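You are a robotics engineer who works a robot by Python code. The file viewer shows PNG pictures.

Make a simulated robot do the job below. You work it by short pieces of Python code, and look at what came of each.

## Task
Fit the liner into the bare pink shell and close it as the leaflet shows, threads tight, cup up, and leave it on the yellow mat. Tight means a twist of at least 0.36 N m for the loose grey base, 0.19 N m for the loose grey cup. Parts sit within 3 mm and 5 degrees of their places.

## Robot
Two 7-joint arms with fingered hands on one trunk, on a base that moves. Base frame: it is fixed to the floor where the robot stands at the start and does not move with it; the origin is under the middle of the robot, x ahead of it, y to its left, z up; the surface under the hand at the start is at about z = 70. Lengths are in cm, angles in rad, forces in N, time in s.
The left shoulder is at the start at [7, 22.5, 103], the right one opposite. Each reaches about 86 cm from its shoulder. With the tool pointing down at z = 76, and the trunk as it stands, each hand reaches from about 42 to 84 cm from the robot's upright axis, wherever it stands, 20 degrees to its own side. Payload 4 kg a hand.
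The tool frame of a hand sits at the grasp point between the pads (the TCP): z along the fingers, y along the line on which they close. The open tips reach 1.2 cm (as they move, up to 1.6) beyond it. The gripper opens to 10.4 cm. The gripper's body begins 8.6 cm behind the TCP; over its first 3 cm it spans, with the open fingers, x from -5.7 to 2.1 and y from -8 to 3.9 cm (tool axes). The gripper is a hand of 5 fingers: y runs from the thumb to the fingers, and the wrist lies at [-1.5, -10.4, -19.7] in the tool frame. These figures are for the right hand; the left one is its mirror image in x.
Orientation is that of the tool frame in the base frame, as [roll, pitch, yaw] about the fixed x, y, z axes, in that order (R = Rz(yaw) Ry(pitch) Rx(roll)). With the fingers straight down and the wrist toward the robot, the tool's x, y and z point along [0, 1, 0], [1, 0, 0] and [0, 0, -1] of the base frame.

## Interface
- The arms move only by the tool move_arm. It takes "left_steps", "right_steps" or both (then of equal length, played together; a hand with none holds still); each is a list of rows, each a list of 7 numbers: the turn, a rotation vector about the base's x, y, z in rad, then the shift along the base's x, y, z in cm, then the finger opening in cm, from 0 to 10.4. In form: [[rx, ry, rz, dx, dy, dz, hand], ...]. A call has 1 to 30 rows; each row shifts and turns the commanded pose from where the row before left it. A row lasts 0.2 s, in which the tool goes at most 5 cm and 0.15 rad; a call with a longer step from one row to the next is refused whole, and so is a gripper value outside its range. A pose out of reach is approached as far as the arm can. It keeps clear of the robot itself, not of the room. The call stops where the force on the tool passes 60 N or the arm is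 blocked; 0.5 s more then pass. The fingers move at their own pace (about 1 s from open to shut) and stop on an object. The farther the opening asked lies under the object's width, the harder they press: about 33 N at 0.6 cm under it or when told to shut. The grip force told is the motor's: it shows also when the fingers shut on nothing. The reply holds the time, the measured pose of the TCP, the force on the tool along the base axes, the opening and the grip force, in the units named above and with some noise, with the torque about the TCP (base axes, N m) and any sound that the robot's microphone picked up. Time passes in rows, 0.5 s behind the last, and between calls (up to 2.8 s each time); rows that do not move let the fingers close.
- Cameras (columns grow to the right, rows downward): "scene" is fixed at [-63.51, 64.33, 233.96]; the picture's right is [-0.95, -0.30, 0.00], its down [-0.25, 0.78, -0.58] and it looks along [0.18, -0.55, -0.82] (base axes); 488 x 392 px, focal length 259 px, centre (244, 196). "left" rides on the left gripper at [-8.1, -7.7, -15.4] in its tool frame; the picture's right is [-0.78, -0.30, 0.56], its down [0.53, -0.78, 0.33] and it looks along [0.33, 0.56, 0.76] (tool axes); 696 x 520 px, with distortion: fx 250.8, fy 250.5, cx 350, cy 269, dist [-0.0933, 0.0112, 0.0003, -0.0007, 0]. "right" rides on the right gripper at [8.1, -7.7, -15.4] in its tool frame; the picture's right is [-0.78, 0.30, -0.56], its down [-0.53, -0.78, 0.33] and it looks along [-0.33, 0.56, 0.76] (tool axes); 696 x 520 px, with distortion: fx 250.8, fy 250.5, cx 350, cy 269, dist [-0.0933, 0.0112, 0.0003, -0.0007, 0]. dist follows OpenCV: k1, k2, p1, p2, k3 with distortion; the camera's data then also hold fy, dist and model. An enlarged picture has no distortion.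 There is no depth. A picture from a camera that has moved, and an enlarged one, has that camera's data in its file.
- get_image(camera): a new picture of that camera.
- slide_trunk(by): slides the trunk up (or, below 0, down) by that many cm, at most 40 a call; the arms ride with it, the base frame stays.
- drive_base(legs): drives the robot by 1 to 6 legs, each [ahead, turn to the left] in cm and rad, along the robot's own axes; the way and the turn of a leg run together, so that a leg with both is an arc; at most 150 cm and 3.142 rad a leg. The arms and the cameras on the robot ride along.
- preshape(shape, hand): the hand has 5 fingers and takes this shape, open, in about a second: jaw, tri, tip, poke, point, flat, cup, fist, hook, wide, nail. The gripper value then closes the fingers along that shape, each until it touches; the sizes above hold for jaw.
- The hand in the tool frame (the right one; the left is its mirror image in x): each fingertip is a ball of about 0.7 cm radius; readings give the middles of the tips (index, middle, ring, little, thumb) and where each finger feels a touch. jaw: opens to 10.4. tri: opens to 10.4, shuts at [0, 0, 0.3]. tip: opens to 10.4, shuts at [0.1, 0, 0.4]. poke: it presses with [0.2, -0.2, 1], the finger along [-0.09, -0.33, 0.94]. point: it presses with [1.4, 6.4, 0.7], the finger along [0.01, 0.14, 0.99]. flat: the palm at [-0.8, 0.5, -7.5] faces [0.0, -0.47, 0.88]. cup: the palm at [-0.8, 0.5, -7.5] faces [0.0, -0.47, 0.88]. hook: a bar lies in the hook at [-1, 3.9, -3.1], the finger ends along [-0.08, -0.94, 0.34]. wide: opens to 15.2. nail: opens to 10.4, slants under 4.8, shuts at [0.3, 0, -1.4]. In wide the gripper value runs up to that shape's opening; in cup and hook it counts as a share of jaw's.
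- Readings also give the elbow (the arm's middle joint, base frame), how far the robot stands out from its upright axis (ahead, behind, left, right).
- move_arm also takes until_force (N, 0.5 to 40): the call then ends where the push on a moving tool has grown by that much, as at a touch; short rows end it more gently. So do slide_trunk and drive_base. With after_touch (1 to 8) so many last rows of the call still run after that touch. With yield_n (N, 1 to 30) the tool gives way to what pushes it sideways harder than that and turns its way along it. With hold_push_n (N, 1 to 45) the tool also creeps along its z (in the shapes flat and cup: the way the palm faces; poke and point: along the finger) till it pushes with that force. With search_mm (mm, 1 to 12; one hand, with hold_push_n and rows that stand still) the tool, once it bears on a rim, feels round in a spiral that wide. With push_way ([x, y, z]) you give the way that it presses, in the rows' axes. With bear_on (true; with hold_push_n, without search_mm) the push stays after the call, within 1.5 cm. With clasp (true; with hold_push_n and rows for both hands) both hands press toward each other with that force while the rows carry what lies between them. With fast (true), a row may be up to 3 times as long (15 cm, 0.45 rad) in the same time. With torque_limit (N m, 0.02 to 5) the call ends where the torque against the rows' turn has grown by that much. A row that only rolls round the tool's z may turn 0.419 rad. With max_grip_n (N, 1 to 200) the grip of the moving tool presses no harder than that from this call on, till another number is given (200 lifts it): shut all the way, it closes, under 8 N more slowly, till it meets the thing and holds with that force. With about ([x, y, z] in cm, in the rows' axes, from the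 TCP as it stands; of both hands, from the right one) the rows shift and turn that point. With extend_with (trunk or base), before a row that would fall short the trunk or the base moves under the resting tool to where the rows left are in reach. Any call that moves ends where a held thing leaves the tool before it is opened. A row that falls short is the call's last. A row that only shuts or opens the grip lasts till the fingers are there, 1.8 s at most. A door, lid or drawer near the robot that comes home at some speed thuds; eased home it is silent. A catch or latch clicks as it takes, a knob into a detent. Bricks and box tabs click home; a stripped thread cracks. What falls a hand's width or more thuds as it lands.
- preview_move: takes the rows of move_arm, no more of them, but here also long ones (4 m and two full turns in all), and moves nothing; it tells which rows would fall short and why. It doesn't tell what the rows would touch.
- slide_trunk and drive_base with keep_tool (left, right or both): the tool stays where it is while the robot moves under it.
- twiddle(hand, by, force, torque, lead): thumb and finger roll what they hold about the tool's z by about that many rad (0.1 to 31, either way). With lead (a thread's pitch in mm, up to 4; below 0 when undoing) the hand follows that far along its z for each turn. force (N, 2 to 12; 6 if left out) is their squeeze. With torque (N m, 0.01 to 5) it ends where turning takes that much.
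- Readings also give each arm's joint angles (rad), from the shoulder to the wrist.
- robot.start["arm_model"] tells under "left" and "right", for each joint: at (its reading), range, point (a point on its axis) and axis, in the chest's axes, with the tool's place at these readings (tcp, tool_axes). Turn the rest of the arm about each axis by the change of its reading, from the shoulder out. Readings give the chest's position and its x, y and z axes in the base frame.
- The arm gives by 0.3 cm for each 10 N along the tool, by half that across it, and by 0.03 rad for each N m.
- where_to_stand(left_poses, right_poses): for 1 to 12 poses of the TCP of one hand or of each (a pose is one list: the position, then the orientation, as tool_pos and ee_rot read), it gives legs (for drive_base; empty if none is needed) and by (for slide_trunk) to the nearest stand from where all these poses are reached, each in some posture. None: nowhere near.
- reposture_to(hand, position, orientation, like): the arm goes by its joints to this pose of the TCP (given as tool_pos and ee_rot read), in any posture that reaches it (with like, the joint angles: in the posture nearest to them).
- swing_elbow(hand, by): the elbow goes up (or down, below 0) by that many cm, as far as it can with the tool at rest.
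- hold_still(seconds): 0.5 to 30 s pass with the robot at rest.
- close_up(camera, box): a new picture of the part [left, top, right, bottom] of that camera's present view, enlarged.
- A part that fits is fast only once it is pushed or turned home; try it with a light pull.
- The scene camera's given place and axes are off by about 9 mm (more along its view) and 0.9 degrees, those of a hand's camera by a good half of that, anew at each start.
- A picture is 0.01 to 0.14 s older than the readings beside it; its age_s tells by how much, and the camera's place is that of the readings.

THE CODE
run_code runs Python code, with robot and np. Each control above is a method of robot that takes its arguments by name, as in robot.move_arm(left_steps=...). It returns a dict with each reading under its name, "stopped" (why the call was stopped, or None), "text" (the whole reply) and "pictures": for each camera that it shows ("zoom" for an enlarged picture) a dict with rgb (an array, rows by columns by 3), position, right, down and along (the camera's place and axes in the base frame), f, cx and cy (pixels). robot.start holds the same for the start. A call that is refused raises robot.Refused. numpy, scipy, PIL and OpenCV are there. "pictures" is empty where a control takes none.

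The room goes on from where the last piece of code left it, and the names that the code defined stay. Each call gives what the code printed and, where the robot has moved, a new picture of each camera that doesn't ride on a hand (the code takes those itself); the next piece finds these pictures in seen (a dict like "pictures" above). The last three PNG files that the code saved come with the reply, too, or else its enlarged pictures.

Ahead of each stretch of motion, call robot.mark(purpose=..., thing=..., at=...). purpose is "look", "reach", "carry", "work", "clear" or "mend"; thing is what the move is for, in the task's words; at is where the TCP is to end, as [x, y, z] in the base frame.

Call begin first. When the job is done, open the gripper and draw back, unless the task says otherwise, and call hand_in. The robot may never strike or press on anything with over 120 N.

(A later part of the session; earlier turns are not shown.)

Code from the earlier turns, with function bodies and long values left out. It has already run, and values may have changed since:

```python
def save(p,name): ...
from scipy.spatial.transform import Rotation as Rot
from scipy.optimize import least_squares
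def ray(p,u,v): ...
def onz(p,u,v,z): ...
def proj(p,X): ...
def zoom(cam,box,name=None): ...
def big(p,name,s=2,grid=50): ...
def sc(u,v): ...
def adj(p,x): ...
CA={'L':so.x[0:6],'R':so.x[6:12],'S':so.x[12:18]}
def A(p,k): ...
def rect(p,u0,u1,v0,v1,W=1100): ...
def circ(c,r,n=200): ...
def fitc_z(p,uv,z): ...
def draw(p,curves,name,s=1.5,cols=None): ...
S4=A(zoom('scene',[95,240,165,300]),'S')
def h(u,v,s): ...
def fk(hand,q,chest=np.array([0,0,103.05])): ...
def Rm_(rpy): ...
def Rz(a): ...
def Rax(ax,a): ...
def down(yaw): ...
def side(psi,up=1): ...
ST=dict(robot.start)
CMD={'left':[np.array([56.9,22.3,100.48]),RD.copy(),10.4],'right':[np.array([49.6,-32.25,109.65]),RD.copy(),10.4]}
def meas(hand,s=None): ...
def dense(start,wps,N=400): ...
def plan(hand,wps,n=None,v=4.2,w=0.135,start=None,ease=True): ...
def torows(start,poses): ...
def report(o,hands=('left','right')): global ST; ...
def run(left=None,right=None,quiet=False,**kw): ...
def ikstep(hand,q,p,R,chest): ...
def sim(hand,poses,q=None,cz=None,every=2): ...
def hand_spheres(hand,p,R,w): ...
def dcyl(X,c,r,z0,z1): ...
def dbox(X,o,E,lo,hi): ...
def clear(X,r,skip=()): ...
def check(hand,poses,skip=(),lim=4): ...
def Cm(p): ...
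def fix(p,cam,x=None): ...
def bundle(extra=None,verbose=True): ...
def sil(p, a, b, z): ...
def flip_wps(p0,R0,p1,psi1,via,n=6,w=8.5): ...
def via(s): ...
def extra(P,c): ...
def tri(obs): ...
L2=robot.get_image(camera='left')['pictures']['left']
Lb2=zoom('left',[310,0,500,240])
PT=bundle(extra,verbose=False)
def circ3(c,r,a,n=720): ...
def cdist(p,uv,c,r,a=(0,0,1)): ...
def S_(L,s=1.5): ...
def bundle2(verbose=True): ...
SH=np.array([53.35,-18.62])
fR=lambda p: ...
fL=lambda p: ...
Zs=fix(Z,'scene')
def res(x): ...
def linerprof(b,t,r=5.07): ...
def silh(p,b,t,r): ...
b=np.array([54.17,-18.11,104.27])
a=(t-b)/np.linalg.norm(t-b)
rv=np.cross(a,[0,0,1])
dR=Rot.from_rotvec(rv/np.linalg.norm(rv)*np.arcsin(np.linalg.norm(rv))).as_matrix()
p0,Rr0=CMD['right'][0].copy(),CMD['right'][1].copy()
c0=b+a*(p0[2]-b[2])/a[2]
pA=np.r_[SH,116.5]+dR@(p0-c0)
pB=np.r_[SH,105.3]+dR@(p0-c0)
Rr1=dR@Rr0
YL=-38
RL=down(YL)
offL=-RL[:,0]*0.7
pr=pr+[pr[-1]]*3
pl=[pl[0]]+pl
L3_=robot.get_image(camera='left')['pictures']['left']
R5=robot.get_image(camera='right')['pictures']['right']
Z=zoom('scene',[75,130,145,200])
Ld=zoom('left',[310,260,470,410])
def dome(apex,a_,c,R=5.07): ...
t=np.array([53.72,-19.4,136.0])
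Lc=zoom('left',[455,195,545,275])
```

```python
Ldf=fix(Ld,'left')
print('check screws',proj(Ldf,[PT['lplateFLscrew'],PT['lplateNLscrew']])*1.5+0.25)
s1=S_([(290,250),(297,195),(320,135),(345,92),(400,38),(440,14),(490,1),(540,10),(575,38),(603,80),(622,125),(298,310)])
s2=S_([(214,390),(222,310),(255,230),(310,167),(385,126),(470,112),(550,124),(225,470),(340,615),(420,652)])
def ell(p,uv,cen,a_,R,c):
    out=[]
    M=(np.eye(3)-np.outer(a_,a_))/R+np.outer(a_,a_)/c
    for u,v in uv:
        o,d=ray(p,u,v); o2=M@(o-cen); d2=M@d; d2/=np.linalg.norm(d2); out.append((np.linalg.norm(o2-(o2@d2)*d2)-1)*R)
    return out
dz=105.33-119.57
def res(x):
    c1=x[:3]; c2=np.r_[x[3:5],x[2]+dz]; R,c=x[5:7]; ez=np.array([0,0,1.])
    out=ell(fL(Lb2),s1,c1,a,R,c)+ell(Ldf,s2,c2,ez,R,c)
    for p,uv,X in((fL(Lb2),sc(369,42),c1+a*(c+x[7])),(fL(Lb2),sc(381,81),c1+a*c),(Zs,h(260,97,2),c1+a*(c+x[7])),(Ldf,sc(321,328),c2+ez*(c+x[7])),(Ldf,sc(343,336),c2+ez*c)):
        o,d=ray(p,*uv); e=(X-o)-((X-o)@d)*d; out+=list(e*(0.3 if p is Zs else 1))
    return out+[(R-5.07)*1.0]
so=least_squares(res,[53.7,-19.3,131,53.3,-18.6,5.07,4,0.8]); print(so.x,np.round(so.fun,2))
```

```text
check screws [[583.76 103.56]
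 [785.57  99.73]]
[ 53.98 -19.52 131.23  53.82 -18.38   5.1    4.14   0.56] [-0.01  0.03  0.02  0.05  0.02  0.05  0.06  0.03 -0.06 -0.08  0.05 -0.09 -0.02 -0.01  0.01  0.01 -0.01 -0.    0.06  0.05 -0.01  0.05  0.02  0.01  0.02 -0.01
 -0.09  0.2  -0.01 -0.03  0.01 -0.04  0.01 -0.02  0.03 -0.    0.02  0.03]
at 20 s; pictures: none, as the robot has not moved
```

```python
gL=np.r_[53.8,-18.35,118.0]+offL+[0.05,0.05,0]
robot.mark(purpose='reach',thing='liner',at=list(map(float,gL)))
pl=plan('left',[(gL,RL,12.5)],n=4)+[(gL,RL,7.5)]
o=run(left=pl,max_grip_n=28); report(o,['right']); print(ST['left_fingertips'])
L4=robot.get_image(camera='left')['pictures']['left']; big(L4,'a.png',1.5)
Z=zoom('scene',[75,130,145,200]); big(Z,'c.png',2)
```

```text
t 23.0 stopped: None chest [0.11, -0.11, 119.98]
left pos [ 53.19 -18.81 118.01] err [-0.23  0.04  0.01] roterr [-0.09  0.26  0.2 ] F [-0.1, 0.6, -0.4] T [0.09, 0.04, -0.03] w 8.71 g 28.1
   q [1.944, -0.07, -1.496, 1.239, 1.497, -1.234, 0.73] elbow [37.52, 18.47, 132.36]
   > left_touch: [[-0.56, 4.39, 0.5], [1.07, 4.44, 0.41], [2.54, 4.06, 0.09], -, [-0.1, -5.2, 0.03]]
   > right_touch: [[0.78, 4.64, -1.85], [-0.99, 4.7, 0.48], [-2.55, 4.65, 0.05], -, [0.15, -5.2, -1.33]]
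   > left joints allow a turn about the tool's z of: [1.222, -0.698]
t 23.0 stopped: None chest [0.11, -0.11, 119.98]
right pos [ 53.02 -18.2  105.42] err [-0.18  0.04  0.13] roterr [-0.01  0.08 -0.1 ] F [0.9, 0.4, -4.5] T [-0.04, -0.09, 0.04] w 9.8 g 27.8
   q [0.244, 1.15, -0.464, 2.154, -0.955, 0.22, 0.499] elbow [12.38, -52.4, 106.35]
   > left_touch: [[-0.56, 4.39, 0.5], [1.07, 4.44, 0.41], [2.54, 4.06, 0.09], -, [-0.1, -5.2, 0.03]]
   > right_touch: [[0.78, 4.64, -1.85], [-0.99, 4.7, 0.48], [-2.55, 4.65, 0.05], -, [0.15, -5.2, -1.33]]
   > left joints allow a turn about the tool's z of: [1.222, -0.698]
[[-0.61, 4.79, 0.34], [1.08, 4.78, 0.44], [2.75, 4.53, 0.08], [4.19, 4.11, -1.17], [-0.05, -5.67, 0.12]]
at 23 s; pictures: scene, a.png, c.png
```

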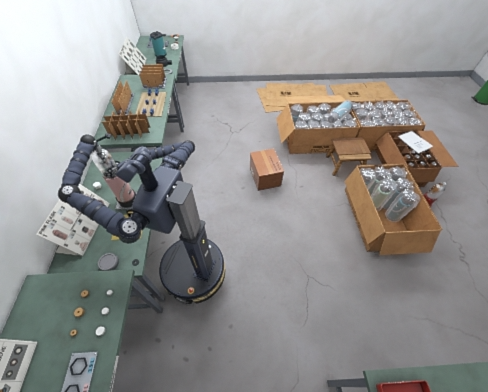

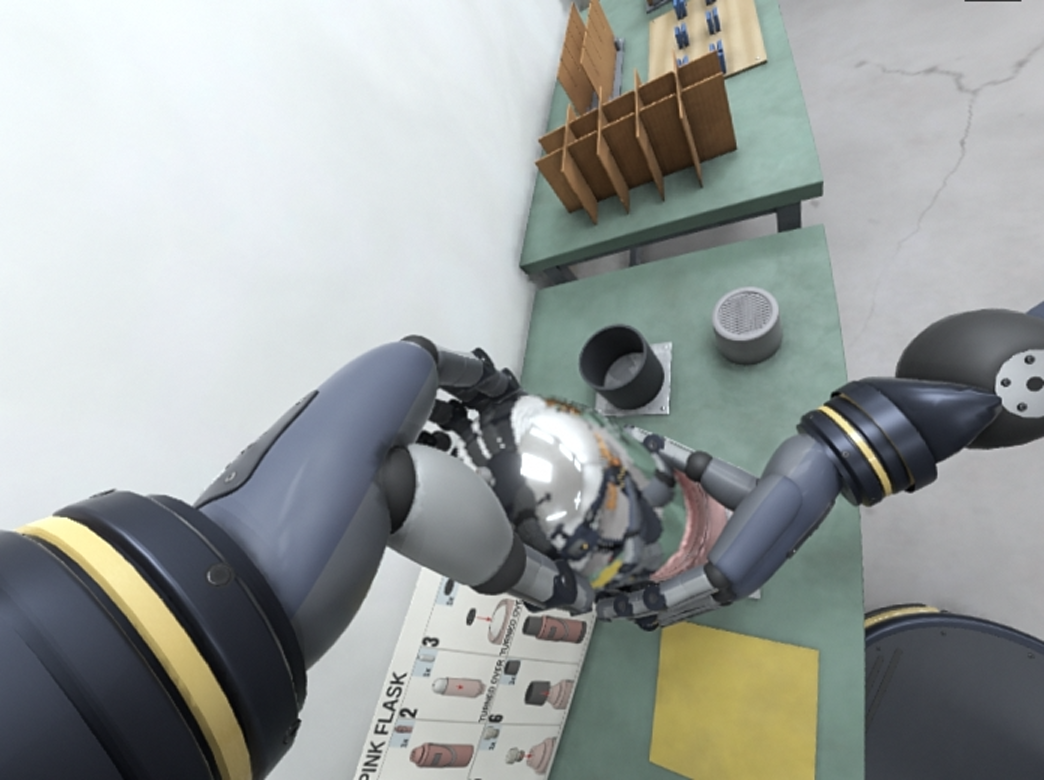

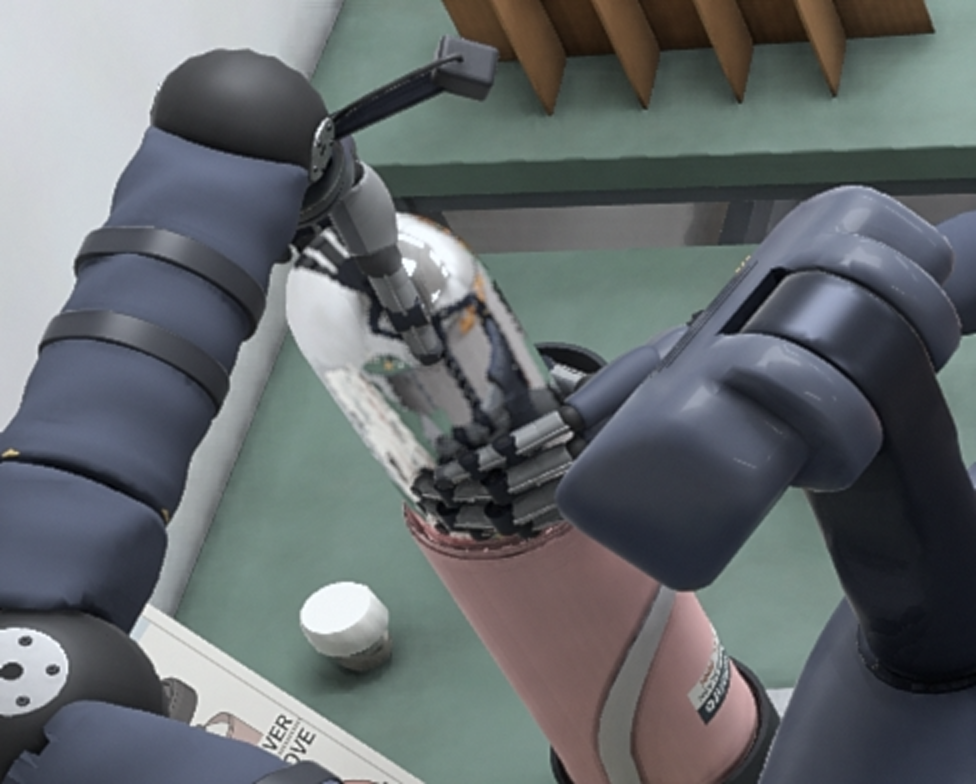

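```python
robot.mark(purpose='carry',thing='liner',at=[53.2,-18.9,103.1])
o=run(left=[(gL+[0,0,0.45],RL,7.5)]+[(gL+[0,0,0.45],RL,7.5)]*2); report(o,['right']); print(ST['left_fingertips'])
```

```text
t 24.0 stopped: None chest [0.11, -0.11, 119.98]
left pos [ 53.27 -18.94 118.24] err [-0.15 -0.09 -0.21] roterr [0.15 0.29 0.14] F [-0.6, 0.4, -4.4] T [0.06, 0.09, 0.03] w 9.35 g 28.0
   q [1.946, -0.075, -1.491, 1.227, 1.501, -1.241, 0.721] elbow [37.45, 18.18, 132.22]
   > left_mean force: [-0.27, 0.53, -3.82]
   > left_touch: [[-0.6, 4.37, 0.49], [1.19, 4.31, 0.39], [2.5, 3.92, 0.14], -, [-0.04, -5.27, 0.01]]
   > right_mean force: [0.73, -0.88, 0.01]
   > right_touch: [[0.73, 4.62, -1.8], [-1.16, 4.74, 0.5], [-2.75, 4.72, 0.22], -, [0.08, -5.28, -1.32]]
   > left joints allow a turn about the tool's z of: [1.222, -0.698]
t 24.0 stopped: None chest [0.11, -0.11, 119.98]
right pos [ 53.12 -18.22 105.56] err [-0.08  0.02  0.27] roterr [-0.01  0.08 -0.1 ] F [-0.1, -0.5, 0.2] T [-0.03, -0.01, -0.04] w 9.74 g 27.9
   q [0.248, 1.152, -0.464, 2.154, -0.955, 0.218, 0.503] elbow [12.13, -52.58, 107.0]
   > left_mean force: [-0.27, 0.53, -3.82]
   > left_touch: [[-0.6, 4.37, 0.49], [1.19, 4.31, 0.39], [2.5, 3.92, 0.14], -, [-0.04, -5.27, 0.01]]
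   > right_mean force: [0.73, -0.88, 0.01]
   > right_touch: [[0.73, 4.62, -1.8], [-1.16, 4.74, 0.5], [-2.75, 4.72, 0.22], -, [0.08, -5.28, -1.32]]
   > left joints allow a turn about the tool's z of: [1.222, -0.698]
[[-0.61, 4.79, 0.34], [1.08, 4.78, 0.44], [2.78, 4.48, -0.05], [4.12, 3.99, -1.19], [-0.05, -5.75, 0.15]]
at 24 s; pictures: scene
```

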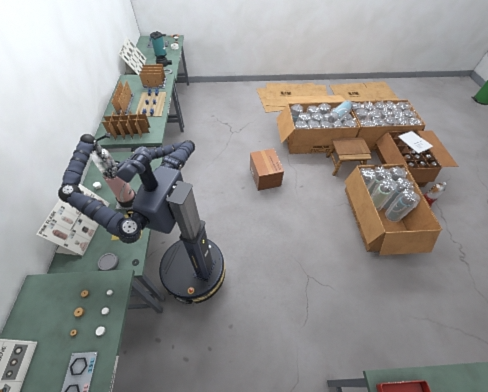

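```python
# bail position from the right camera's last picture
def oncyl(p,u,v,c,r):
    o,d=ray(p,u,v); e=o[:2]-c; A_=d[:2]@d[:2]; B=e@d[:2]; D=B*B-A_*(e@e-r*r)
    if D<0: return None
    X=o+d*(-B-np.sqrt(D))/A_; return round(float(np.degrees(np.arctan2(*(X[:2]-c)[::-1]))%360)),round(float(X[2]),1)
R5f=fix(R5,'right')
print([oncyl(R5f,*sc(*q),SH,6.6) for q in[(5,350),(100,340),(200,297),(280,240),(328,190),(5,282),(100,257),(200,208),(270,160)]])
RS=side(18,-1); ZS=87.6
preS=np.r_[SH,ZS]-RS[:,2]*2.2+[0.12,0,0]
p0,Rr0=CMD['right'][0].copy(),CMD['right'][1].copy()
pr=[(p0,Rr0,13.5)]
pr+=plan('right',[(p0-Rr0[:,2]*2.3+[0,0,-0.8],RS,15.2),(preS+[0,0,10],RS,15.2),(preS,RS,15.2)],start=[p0,Rr0,13.5],v=2.6)
eL=np.array([53.5,-19.2,104.0])
pl=[(CMD['left'][0].copy(),RL,7.5)]*3+plan('left',[(eL+[0,0,8],RL,7.5),(eL,RL,7.5)],v=1.7)
n=max(len(pl),len(pr)); pl+=[pl[-1]]*(n-len(pl)); pr+=[pr[-1]]*(n-len(pr))
for i,(l_,r_) in enumerate(zip(pl,pr)):
    X,rr=hand_spheres('left',l_[0],l_[1],9.6); XR,rR=hand_spheres('right',*r_)
    print(i,l_[0],r_[0],'R-shell %.1f'%(dcyl(XR,SH,6.05,70,102)-rR).min(),'L-R %.1f'%(np.linalg.norm(X[:,None]-XR[None],axis=2)-rr[:,None]-rR[None]).min())
check('right',pr); sim('right',pr,every=4)
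t=robot.preview_move(left_steps=torows(CMD['left'],pl),right_steps=torows(CMD['right'],pr))['text']; print(t)
```

```text
[(272, 88.3), (249, 91.1), (227, 92.8), (206, 93.4), (184, 93.1), (249, 88.6), (232, 90.3), (211, 91.4), (188, 91.4)]
0 [ 53.42 -18.85 118.45] [ 53.2  -18.24 105.29] R-shell 2.0 L-R 7.1
1 [ 53.42 -18.85 118.45] [ 52.19 -18.48 105.12] R-shell 2.4 L-R 7.6
2 [ 53.42 -18.85 118.45] [ 50.99 -18.94 104.02] R-shell 2.1 L-R 9.1
3 [ 53.43 -18.91 117.76] [ 51.17 -19.16 101.71] R-shell 1.5 L-R 10.5
4 [ 53.45 -19.01 116.45] [ 51.32 -19.27  99.38] R-shell 1.7 L-R 11.4
5 [ 53.48 -19.11 114.9 ] [ 51.38 -19.3   97.05] R-shell 1.6 L-R 12.1
6 [ 53.49 -19.18 113.36] [ 51.38 -19.3   94.72] R-shell 1.6 L-R 12.9
7 [ 53.5  -19.2  111.81] [ 51.38 -19.3   92.38] R-shell 1.6 L-R 13.6
8 [ 53.5  -19.2  110.26] [ 51.38 -19.3   90.05] R-shell 1.6 L-R 14.4
9 [ 53.5  -19.2  108.72] [ 51.38 -19.3   88.42] R-shell 1.6 L-R 14.5
10 [ 53.5  -19.2  107.17] [ 51.38 -19.3   87.6 ] R-shell 1.6 L-R 13.8
11 [ 53.5  -19.2  105.62] [ 51.38 -19.3   87.6 ] R-shell 1.6 L-R 12.3
12 [ 53.5  -19.2  104.54] [ 51.38 -19.3   87.6 ] R-shell 1.6 L-R 11.3
13 [ 53.5 -19.2 104. ] [ 51.38 -19.3   87.6 ] R-shell 1.6 L-R 10.8
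right 14 rows; clearance {'shell': (1.5, 3)}
0 tcp [ 53.2  -18.24 105.29] q [ 0.24  1.14 -0.45  2.14 -0.95  0.23  0.49] elb [ 12.14 -52.11 106.24] wr [ 36.87 -33.36 107.59] e 0.000
4 tcp [ 51.32 -19.27  99.38] q [-0.06  0.92 -0.2   2.04 -0.85  0.47  0.17] elb [  7.73 -48.57  99.69] wr [ 35.79 -35.3  100.88] e 0.000
8 tcp [ 51.38 -19.3   90.05] q [-0.11  0.71 -0.21  1.82 -0.84  0.65 -0.08] elb [  6.11 -43.74  94.68] wr [ 35.85 -35.33  91.55] e 0.000
12 tcp [ 51.38 -19.3   87.6 ] q [-0.11  0.66 -0.21  1.75 -0.84  0.69 -0.15] elb [  5.97 -42.47  93.67] wr [ 35.85 -35.33  89.1 ] e 0.000
13 tcp [ 51.38 -19.3   87.6 ] q [-0.11  0.66 -0.21  1.75 -0.84  0.69 -0.15] elb [  5.97 -42.47  93.67] wr [ 35.85 -35.33  89.1 ] e 0.000
every row is in reach
left fingertips at the last pose, as now bent (base frame): [[56.7, -22.6, 103.6], [57.8, -21.3, 103.6], [58.5, -19.7, 104.0], [59.0, -18.3, 105.1], [48.7, -15.7, 103.8]]
right fingertips at the last pose, as now bent (base frame): [[50.0, -14.2, 87.1], [50.2, -14.2, 88.8], [49.8, -14.3, 90.4], [47.6, -14.4, 92.0], [53.3, -25.0, 87.8]]
at 24 s; pictures: scene
```

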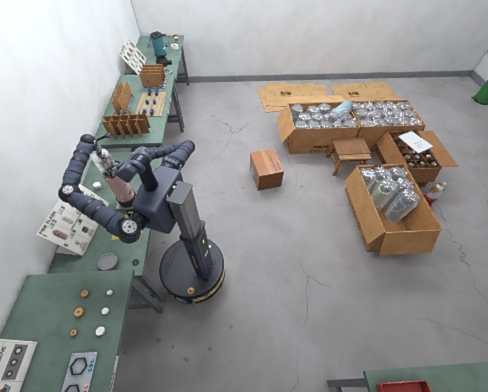

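```python
ZS=88.6; preS=np.r_[SH,ZS]-RS[:,2]*2.2+[0.12,0,0]
pr=[(p0,Rr0,13.5)]+plan('right',[(p0-Rr0[:,2]*2.3+[0,0,-0.8],RS,15.2),(preS+[0,0,9],RS,15.2),(preS,RS,15.2)],start=[p0,Rr0,13.5],v=2.4)
o=run(left=pl,right=pr); print(ST['left_fingertips'])
L5=robot.get_image(camera='left')['pictures']['left']; big(L5,'a.png',1.5)
R6=robot.get_image(camera='right')['pictures']['right']; big(R6,'b.png',1.5)
Z=zoom('scene',[85,150,150,215]); big(Z,'c.png',2)
```

```text
t 28.5 stopped: None chest [-0.08, -0.11, 120.13]
left pos [ 53.24 -19.13 104.03] err [-0.26  0.07  0.03] roterr [-0.13  0.29  0.02] F [-1.0, 0.5, -4.2] T [0.07, 0.04, -0.04] w 9.25 g 28.2
   q [1.714, -0.051, -1.628, 1.382, 1.237, -1.089, 0.895] elbow [39.79, 18.85, 124.6]
right pos [ 51.32 -19.42  88.67] err [-0.06 -0.12  0.07] roterr [-0.1   0.13 -0.07] F [0.1, 1.1, -0.2] T [0.04, 0.02, -0.01] w 15.2 g 0.1
   q [-0.113, 0.691, -0.215, 1.778, -0.829, 0.667, -0.131] elbow [6.28, -43.12, 94.66]
   > left_touch: [[-0.66, 4.47, 0.35], [1.13, 4.24, 0.47], [2.43, 4.0, 0.15], -, [-0.08, -5.3, 0.06]]
   > left joints allow a turn about the tool's z of: [1.396, -0.873]
   > right joints allow a turn about the tool's z of: [2.618, -0.524]
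[[-0.6, 4.72, 0.31], [1.08, 4.78, 0.44], [2.69, 4.39, -0.05], [4.12, 3.99, -1.19], [-0.05, -5.75, 0.15]]
at 28 s; pictures: scene, a.png, b.png, c.png
```

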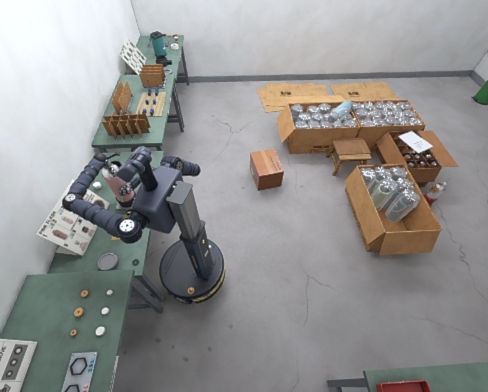

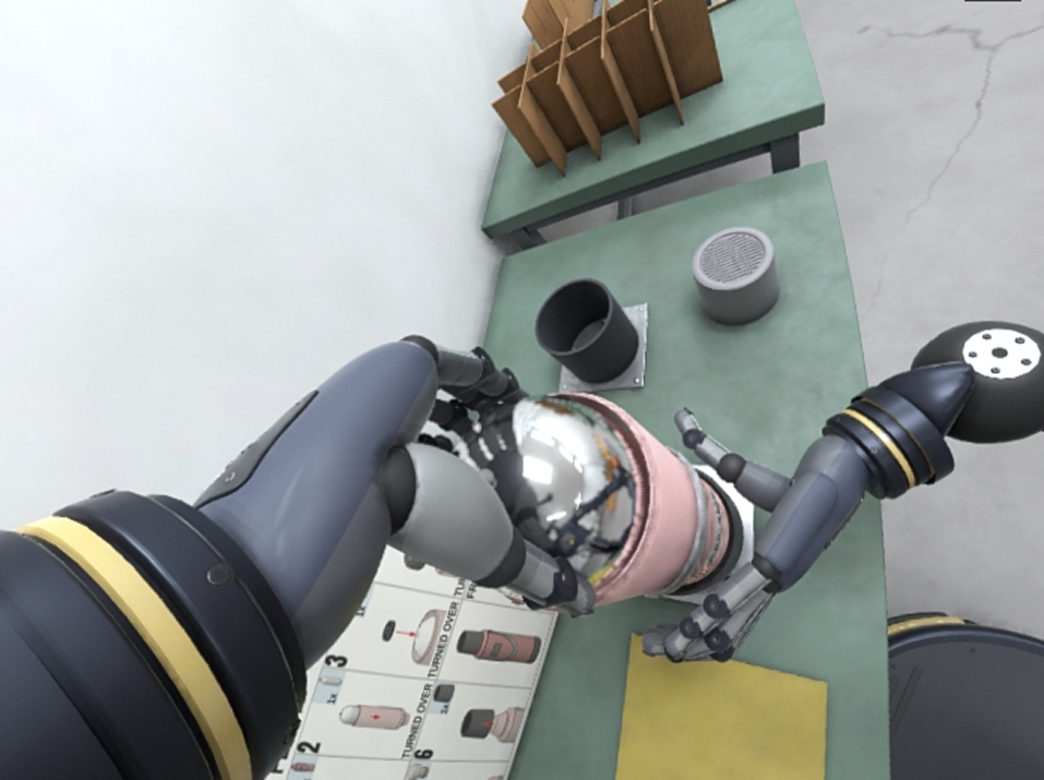

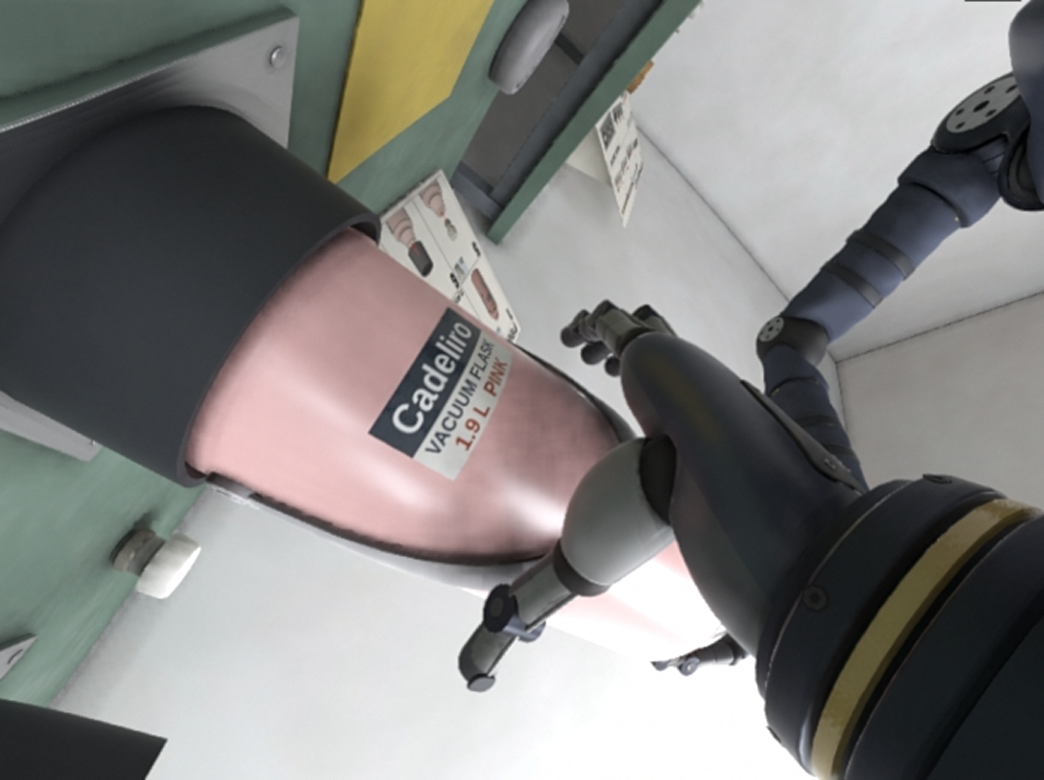

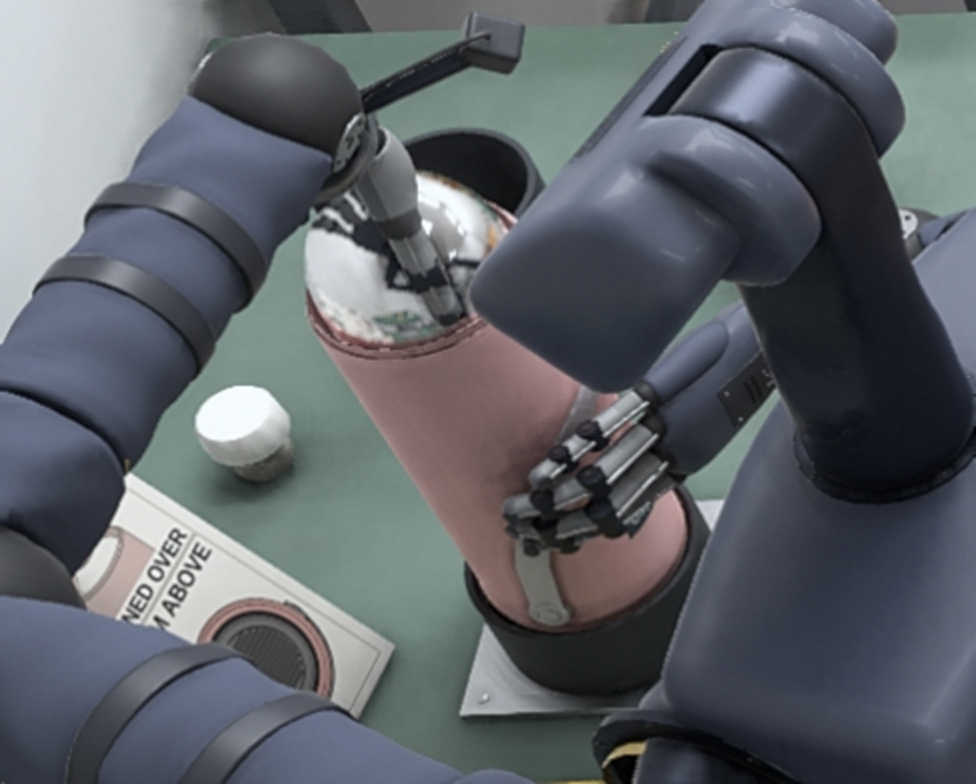

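```python
p=CMD['left'][0].copy()
pl=[(p+[0,0,-z],RL,7.5) for z in np.cumsum([0.35,0.3]+[0.2]*12)]
o=run(left=pl,until_force=3); print(ST['left_fingertips'])
Ld=zoom('left',[310,240,480,430]); big(Ld,'a.png',1.5)
Z=zoom('scene',[95,155,135,195]); big(Z,'c.png',2)
```

```text
t 30.0 stopped: stopped in row 5 (left hand): the force on the tool changed by as much as was asked; the commanded pose now lies on the row's line, as far along as the tool got chest [-0.11, -0.09, 120.13]
left pos [ 53.37 -19.23 103.22] err [-0.13 -0.03  2.27] roterr [-0.08  0.18  0.02] F [0.4, 0.8, -2.1] T [0.03, 0.03, 0.01] w 9.25 g 28.2
   q [1.696, -0.052, -1.637, 1.381, 1.22, -1.08, 0.901] elbow [39.98, 18.74, 124.24]
   > left_touch: [[-0.61, 4.43, 0.52], [0.96, 4.3, 0.52], [2.38, 3.98, 0.15], -, [0.0, -5.31, -0.04]]
   > left joints allow a turn about the tool's z of: [1.396, -0.873]
   > stopped in row 5 (left hand): the force on the tool changed by as much as was asked; the commanded pose now lies on the row's line, as far along as the tool got
[[-0.6, 4.72, 0.31], [0.98, 4.84, 0.39], [2.69, 4.39, -0.05], [4.12, 3.99, -1.19], [0.05, -5.85, 0.19]]
at 30 s; pictures: scene, a.png, c.png
```

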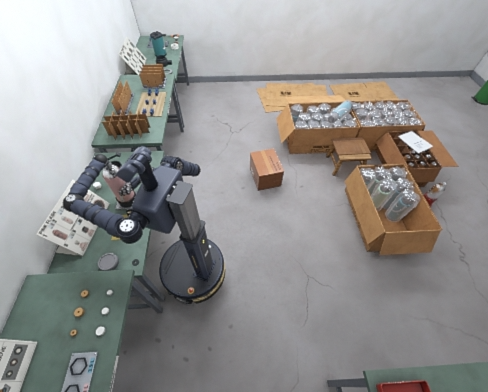

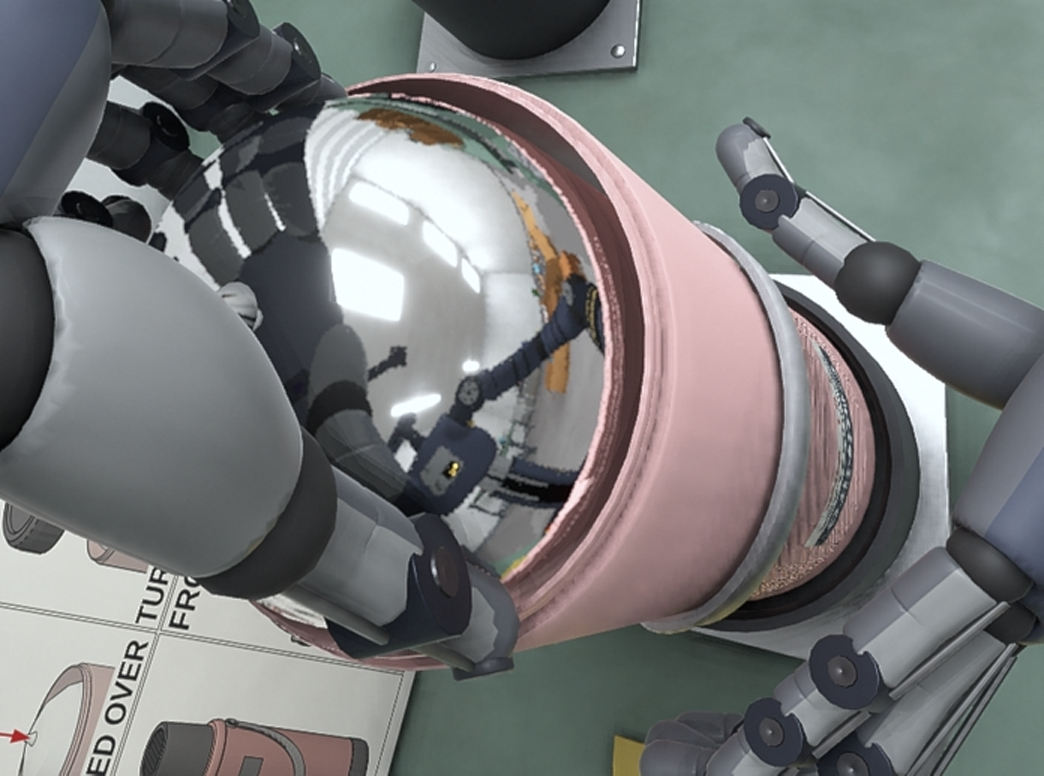

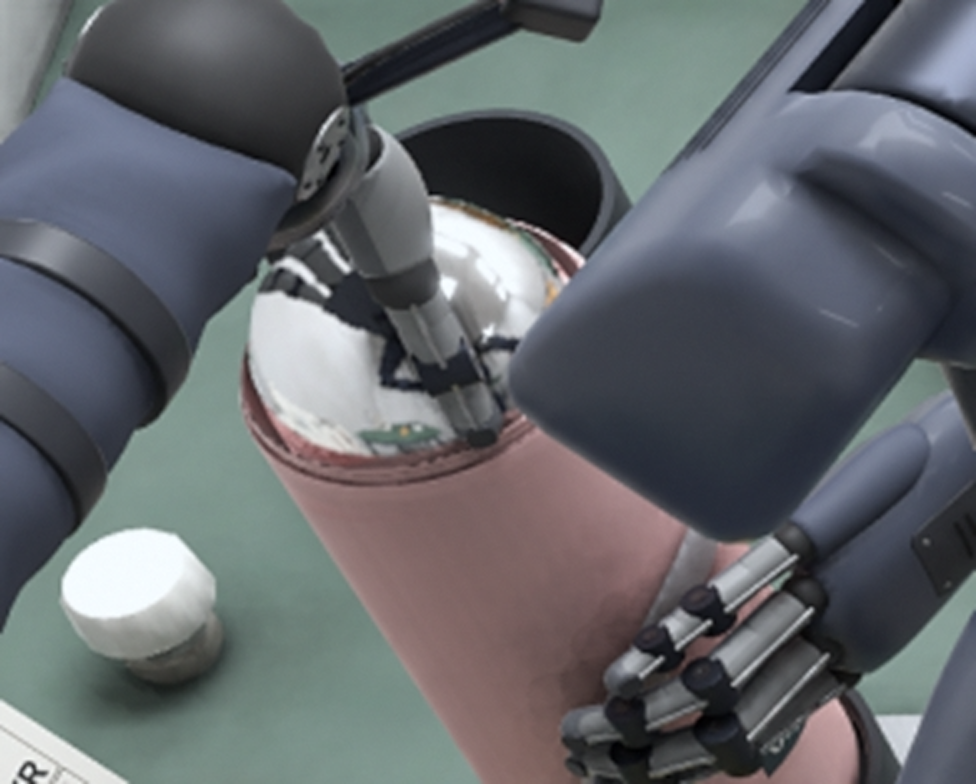

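```python
CMD['left'][0]=np.array([53.5,-19.25,103.15]); CMD['left'][1]=RL
p=CMD['left'][0].copy()
robot.mark(purpose='clear',thing='liner',at=[53.0,-18.6,110.0])
pl=[(p+[0,0,0.1],RL,9.25),(p+[0,0,0.1],RL,10.8)]+plan('left',[(p+[-0.5,0.6,7],RL,10.4)],start=[p+[0,0,0.1],RL,10.8],n=4)
o=run(left=pl)
L6=robot.get_image(camera='left')['pictures']['left']; big(L6,'b.png',1.5)
Ld=zoom('left',[330,270,480,420]); big(Ld,'a.png',1.5)
Z=zoom('scene',[95,155,135,195]); big(Z,'c.png',2)
```

```text
t 32.2 stopped: None chest [-0.12, -0.1, 120.13]
left pos [ 52.9  -18.61 110.33] err [-0.1   0.04  0.18] roterr [-0.08  0.18  0.02] F [-0.9, 0.4, -0.3] T [-0.01, -0.03, 0.0] w 10.47 g 0.0
   q [1.789, -0.033, -1.532, 1.382, 1.314, -1.185, 0.843] elbow [39.14, 19.22, 127.12]
   > left joints allow a turn about the tool's z of: [1.396, -0.873]
at 32 s; pictures: scene, b.png, a.png, c.png
```

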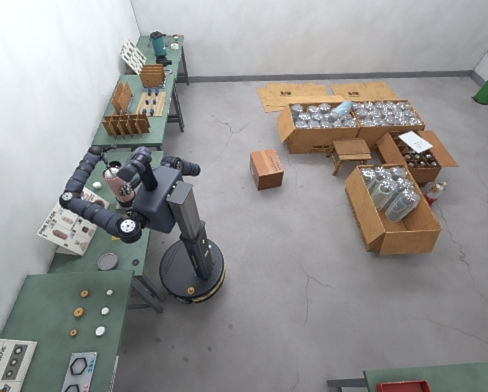

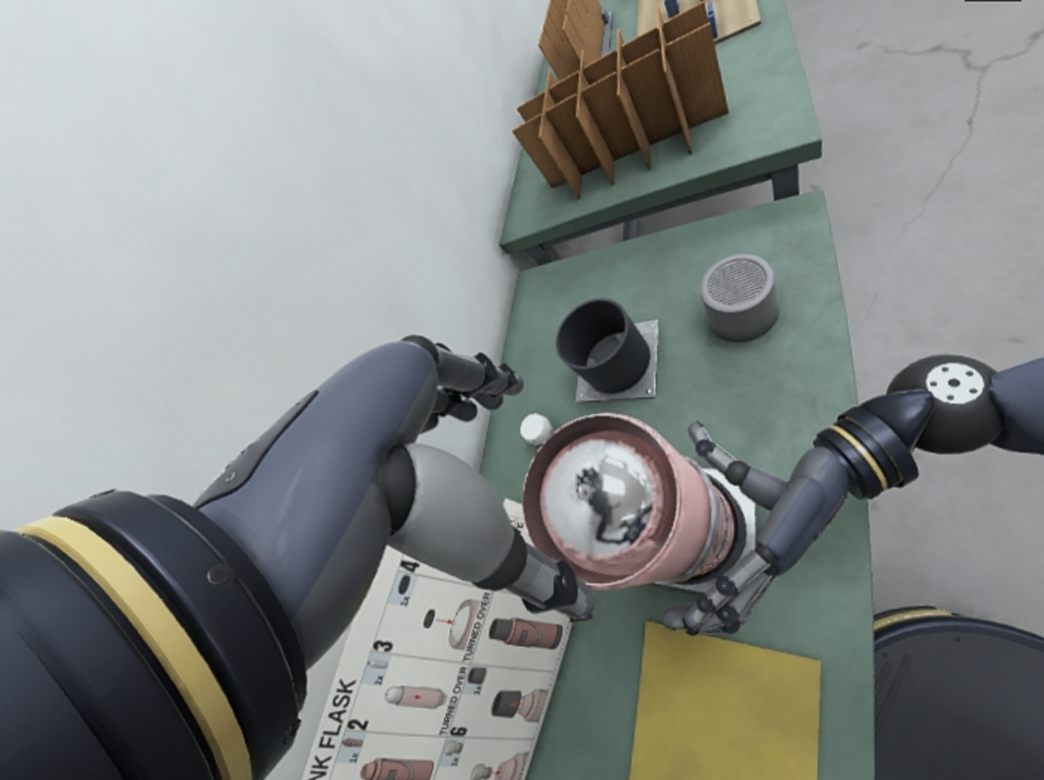

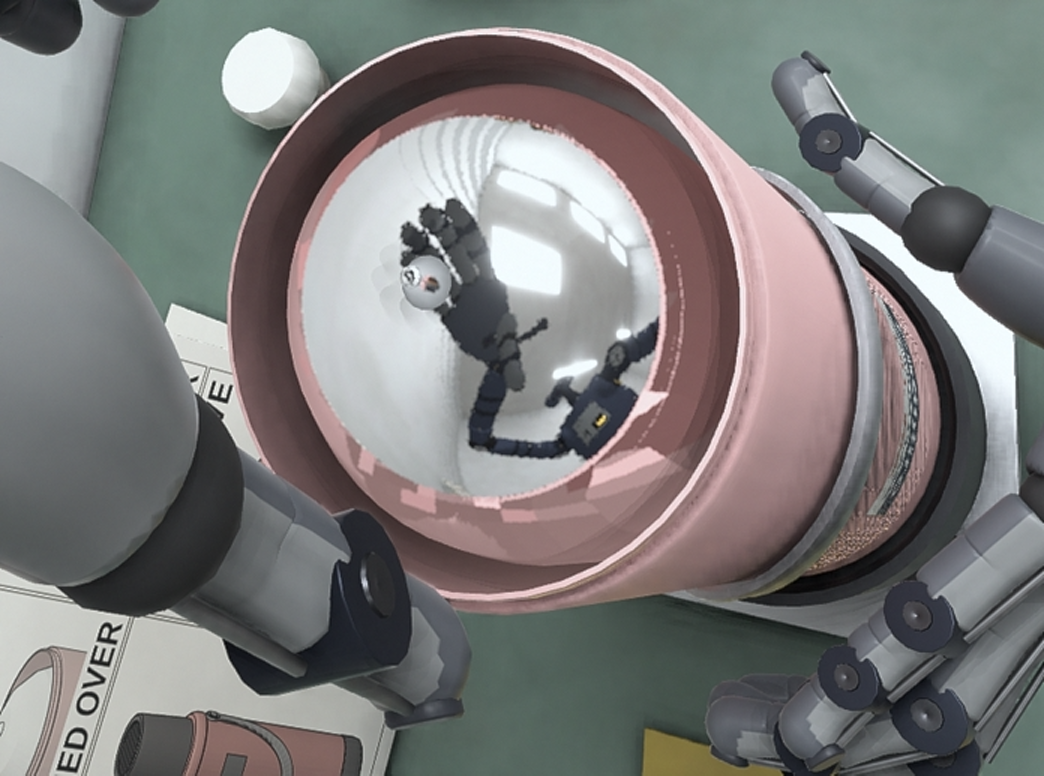

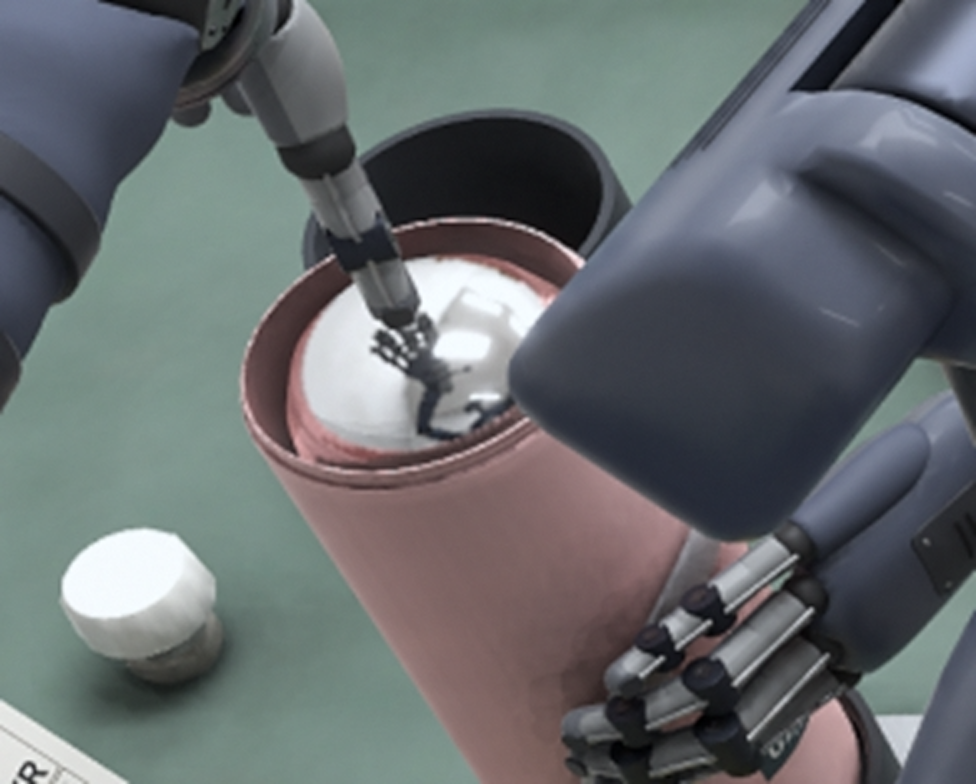

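```python
Ldf=fix(Ld,'left')
rim6=S_([(231,320),(243,220),(285,132),(360,68),(450,37),(530,36),(600,62),(670,130),(722,220),(740,320),(730,400),(690,490),(630,552),(560,586),(490,598),(250,425)])
print('rim',[fitc_z(Ldf,rim6,z) for z in (101.7,101.95,102.2)])
s3=S_([(290,300),(303,225),(350,150),(420,103),(510,84),(300,390),(345,478),(420,540),(500,564)])
c_,r_,_=fitc_z(Ldf,rim6,101.95)
def res(x):
    ez=np.array([0,0,1.]); out=ell(Ldf,s3,x[:3],ez,5.1,4.14)
    for p,uv,X in((Ldf,sc(411,277),x[:3]+ez*4.75),(Ldf,sc(428,283),x[:3]+ez*4.14)):
        o,d=ray(p,*uv); e=(X-o)-((X-o)@d)*d; out+=list(e)
    return out
so=least_squares(res,[53.3,-18.6,99.2]); print('equator',so.x,'apex',so.x[2]+4.14,np.round(so.fun,2))
for z in(103,103.35,103.7): print(z,onz(Ldf,*sc(428,283),z))
# pad and base
L2f=fL(L2)
print('pad L2',onz(L2f,*sc(807,762),70.8),'pad scene',onz(fix(adj(S4,np.r_[-CA['S'][:3],-CA['S'][3:]]),'scene'),*h(561,291,2),70.8))
Sb=zoom('scene',[92,245,145,280]); big(Sb,'a.png',2)
Rb6=zoom('right',[310,0,400,75]); big(Rb6,'b.png',1.5)
Rs6=zoom('right',[60,340,150,410]); big(Rs6,'c.png',1.5)
```

```text
rim [(array([ 53.55, -18.61]), np.float64(5.755573723922227), np.float64(0.06592534189903686)), (array([ 53.43, -18.63]), np.float64(5.695957351971766), np.float64(0.06524248561187175)), (array([ 53.31, -18.65]), np.float64(5.636340980021264), np.float64(0.06455962932470473))]
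equator [ 53.06 -18.71  99.83] apex 103.97372405146356 [-0.04  0.04  0.05 -0.02 -0.05 -0.01  0.04  0.03 -0.02 -0.02  0.03 -0.01  0.03  0.03  0.02]
103 [ 53.51 -18.66 103.  ]
103.35 [ 53.33 -18.69 103.35]
103.7 [ 53.16 -18.72 103.7 ]
pad L2 [21.92 23.09 70.8 ] pad scene [21.5  23.43 70.8 ]
at 32 s; pictures: a.png, b.png, c.png
```

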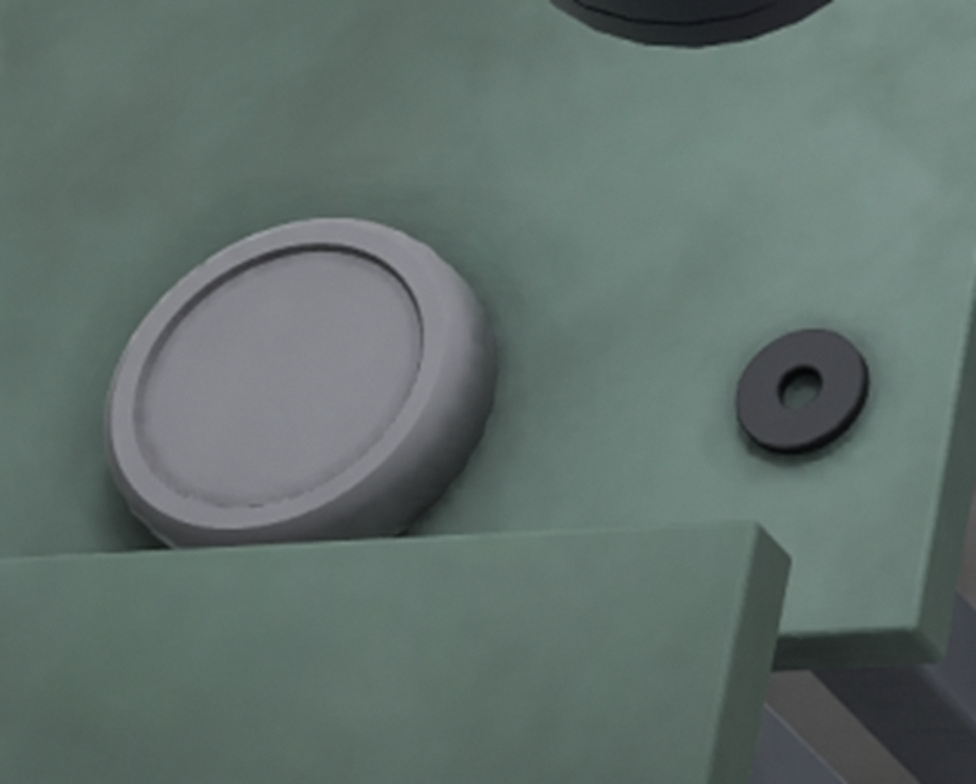

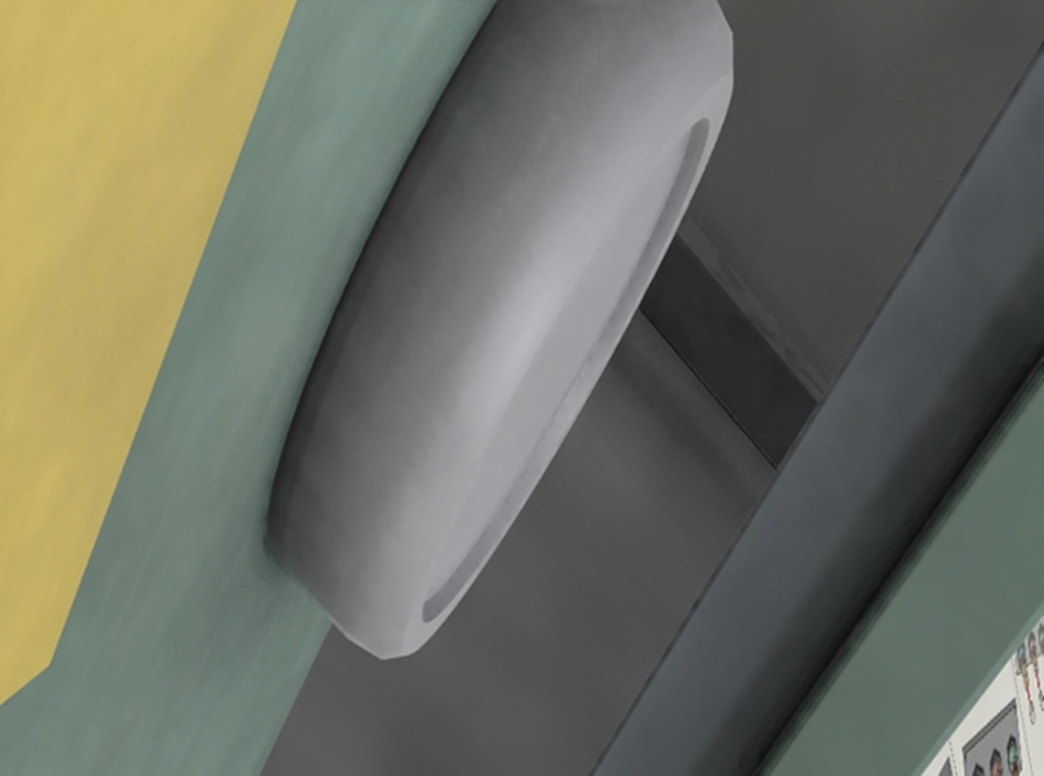

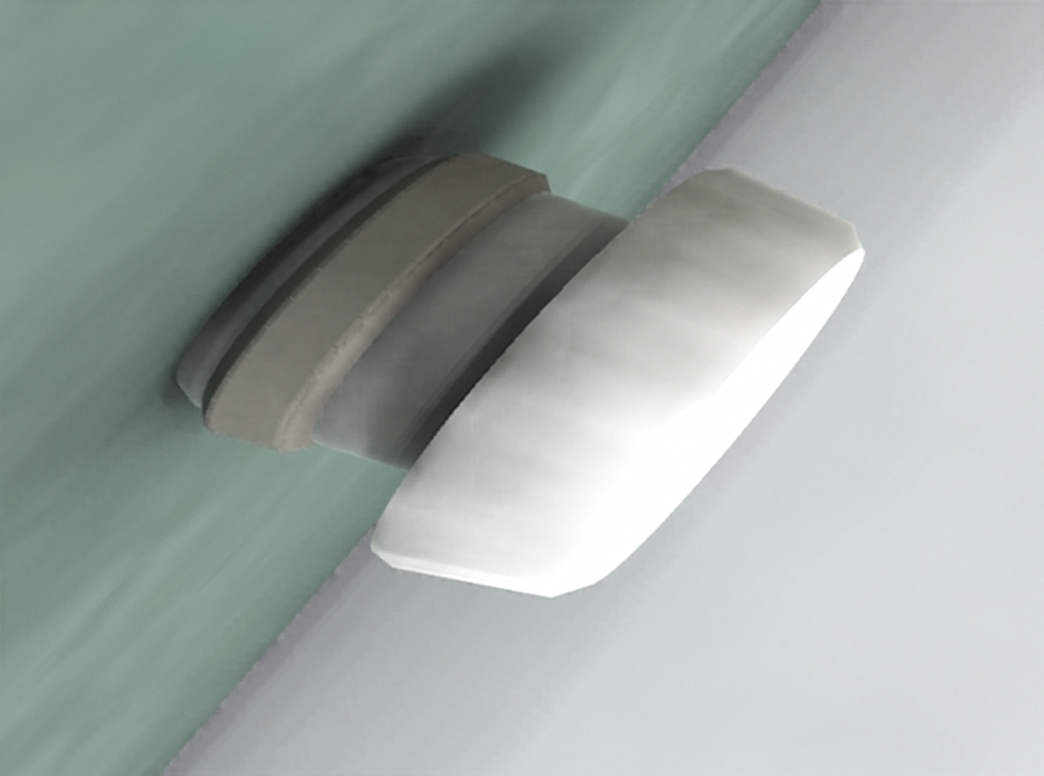

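```python
gS=np.r_[SH,ZS]+RS[:,2]*0.6+[0.1,0.05,0]
robot.mark(purpose='reach',thing='pink shell',at=list(map(float,gS)))
p=CMD['right'][0].copy()
pr=[(p+(gS-p)*s_,RS,w_) for s_,w_ in zip(np.cumsum([0.17,0.17,0.17,0.13,0.09,0.09,0.09,0.09]),np.linspace(15,14,8))]
o=run(right=pr,until_force=3); print(ST['right_fingertips'])
R7=robot.get_image(camera='right')['pictures']['right']; big(R7,'b.png',1.5)
Ld=zoom('left',[400,250,560,440]); big(Ld,'a.png',1.5)
```

```text
t 33.8 stopped: stopped in row 6 (right hand): the force on the tool changed by as much as was asked; the commanded pose now lies on the row's line, as far along as the tool got chest [-0.16, -0.06, 120.1]
right pos [ 53.09 -18.91  88.86] err [-0.93 -0.53  0.26] roterr [-0.15  0.23 -0.24] F [-1.2, -3.4, 1.3] T [-0.04, -0.01, -0.03] w 14.86 g 5.1
   q [-0.052, 0.681, -0.25, 1.744, -0.845, 0.658, -0.112] elbow [7.72, -42.91, 94.34]
   > right_touch: [-, -, -, -, [-0.2, -4.79, -3.06]]
   > right joints allow a turn about the tool's z of: [2.443, -0.524]
   > stopped in row 6 (right hand): the force on the tool changed by as much as was asked; the commanded pose now lies on the row's line, as far along as the tool got
[[0.59, 7.82, -1.08], [-1.16, 8.1, -1.08], [-2.76, 7.59, -1.11], [-4.4, 7.18, -3.15], [0.02, -7.95, -1.23]]
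at 34 s; pictures: scene, b.png, a.png
```

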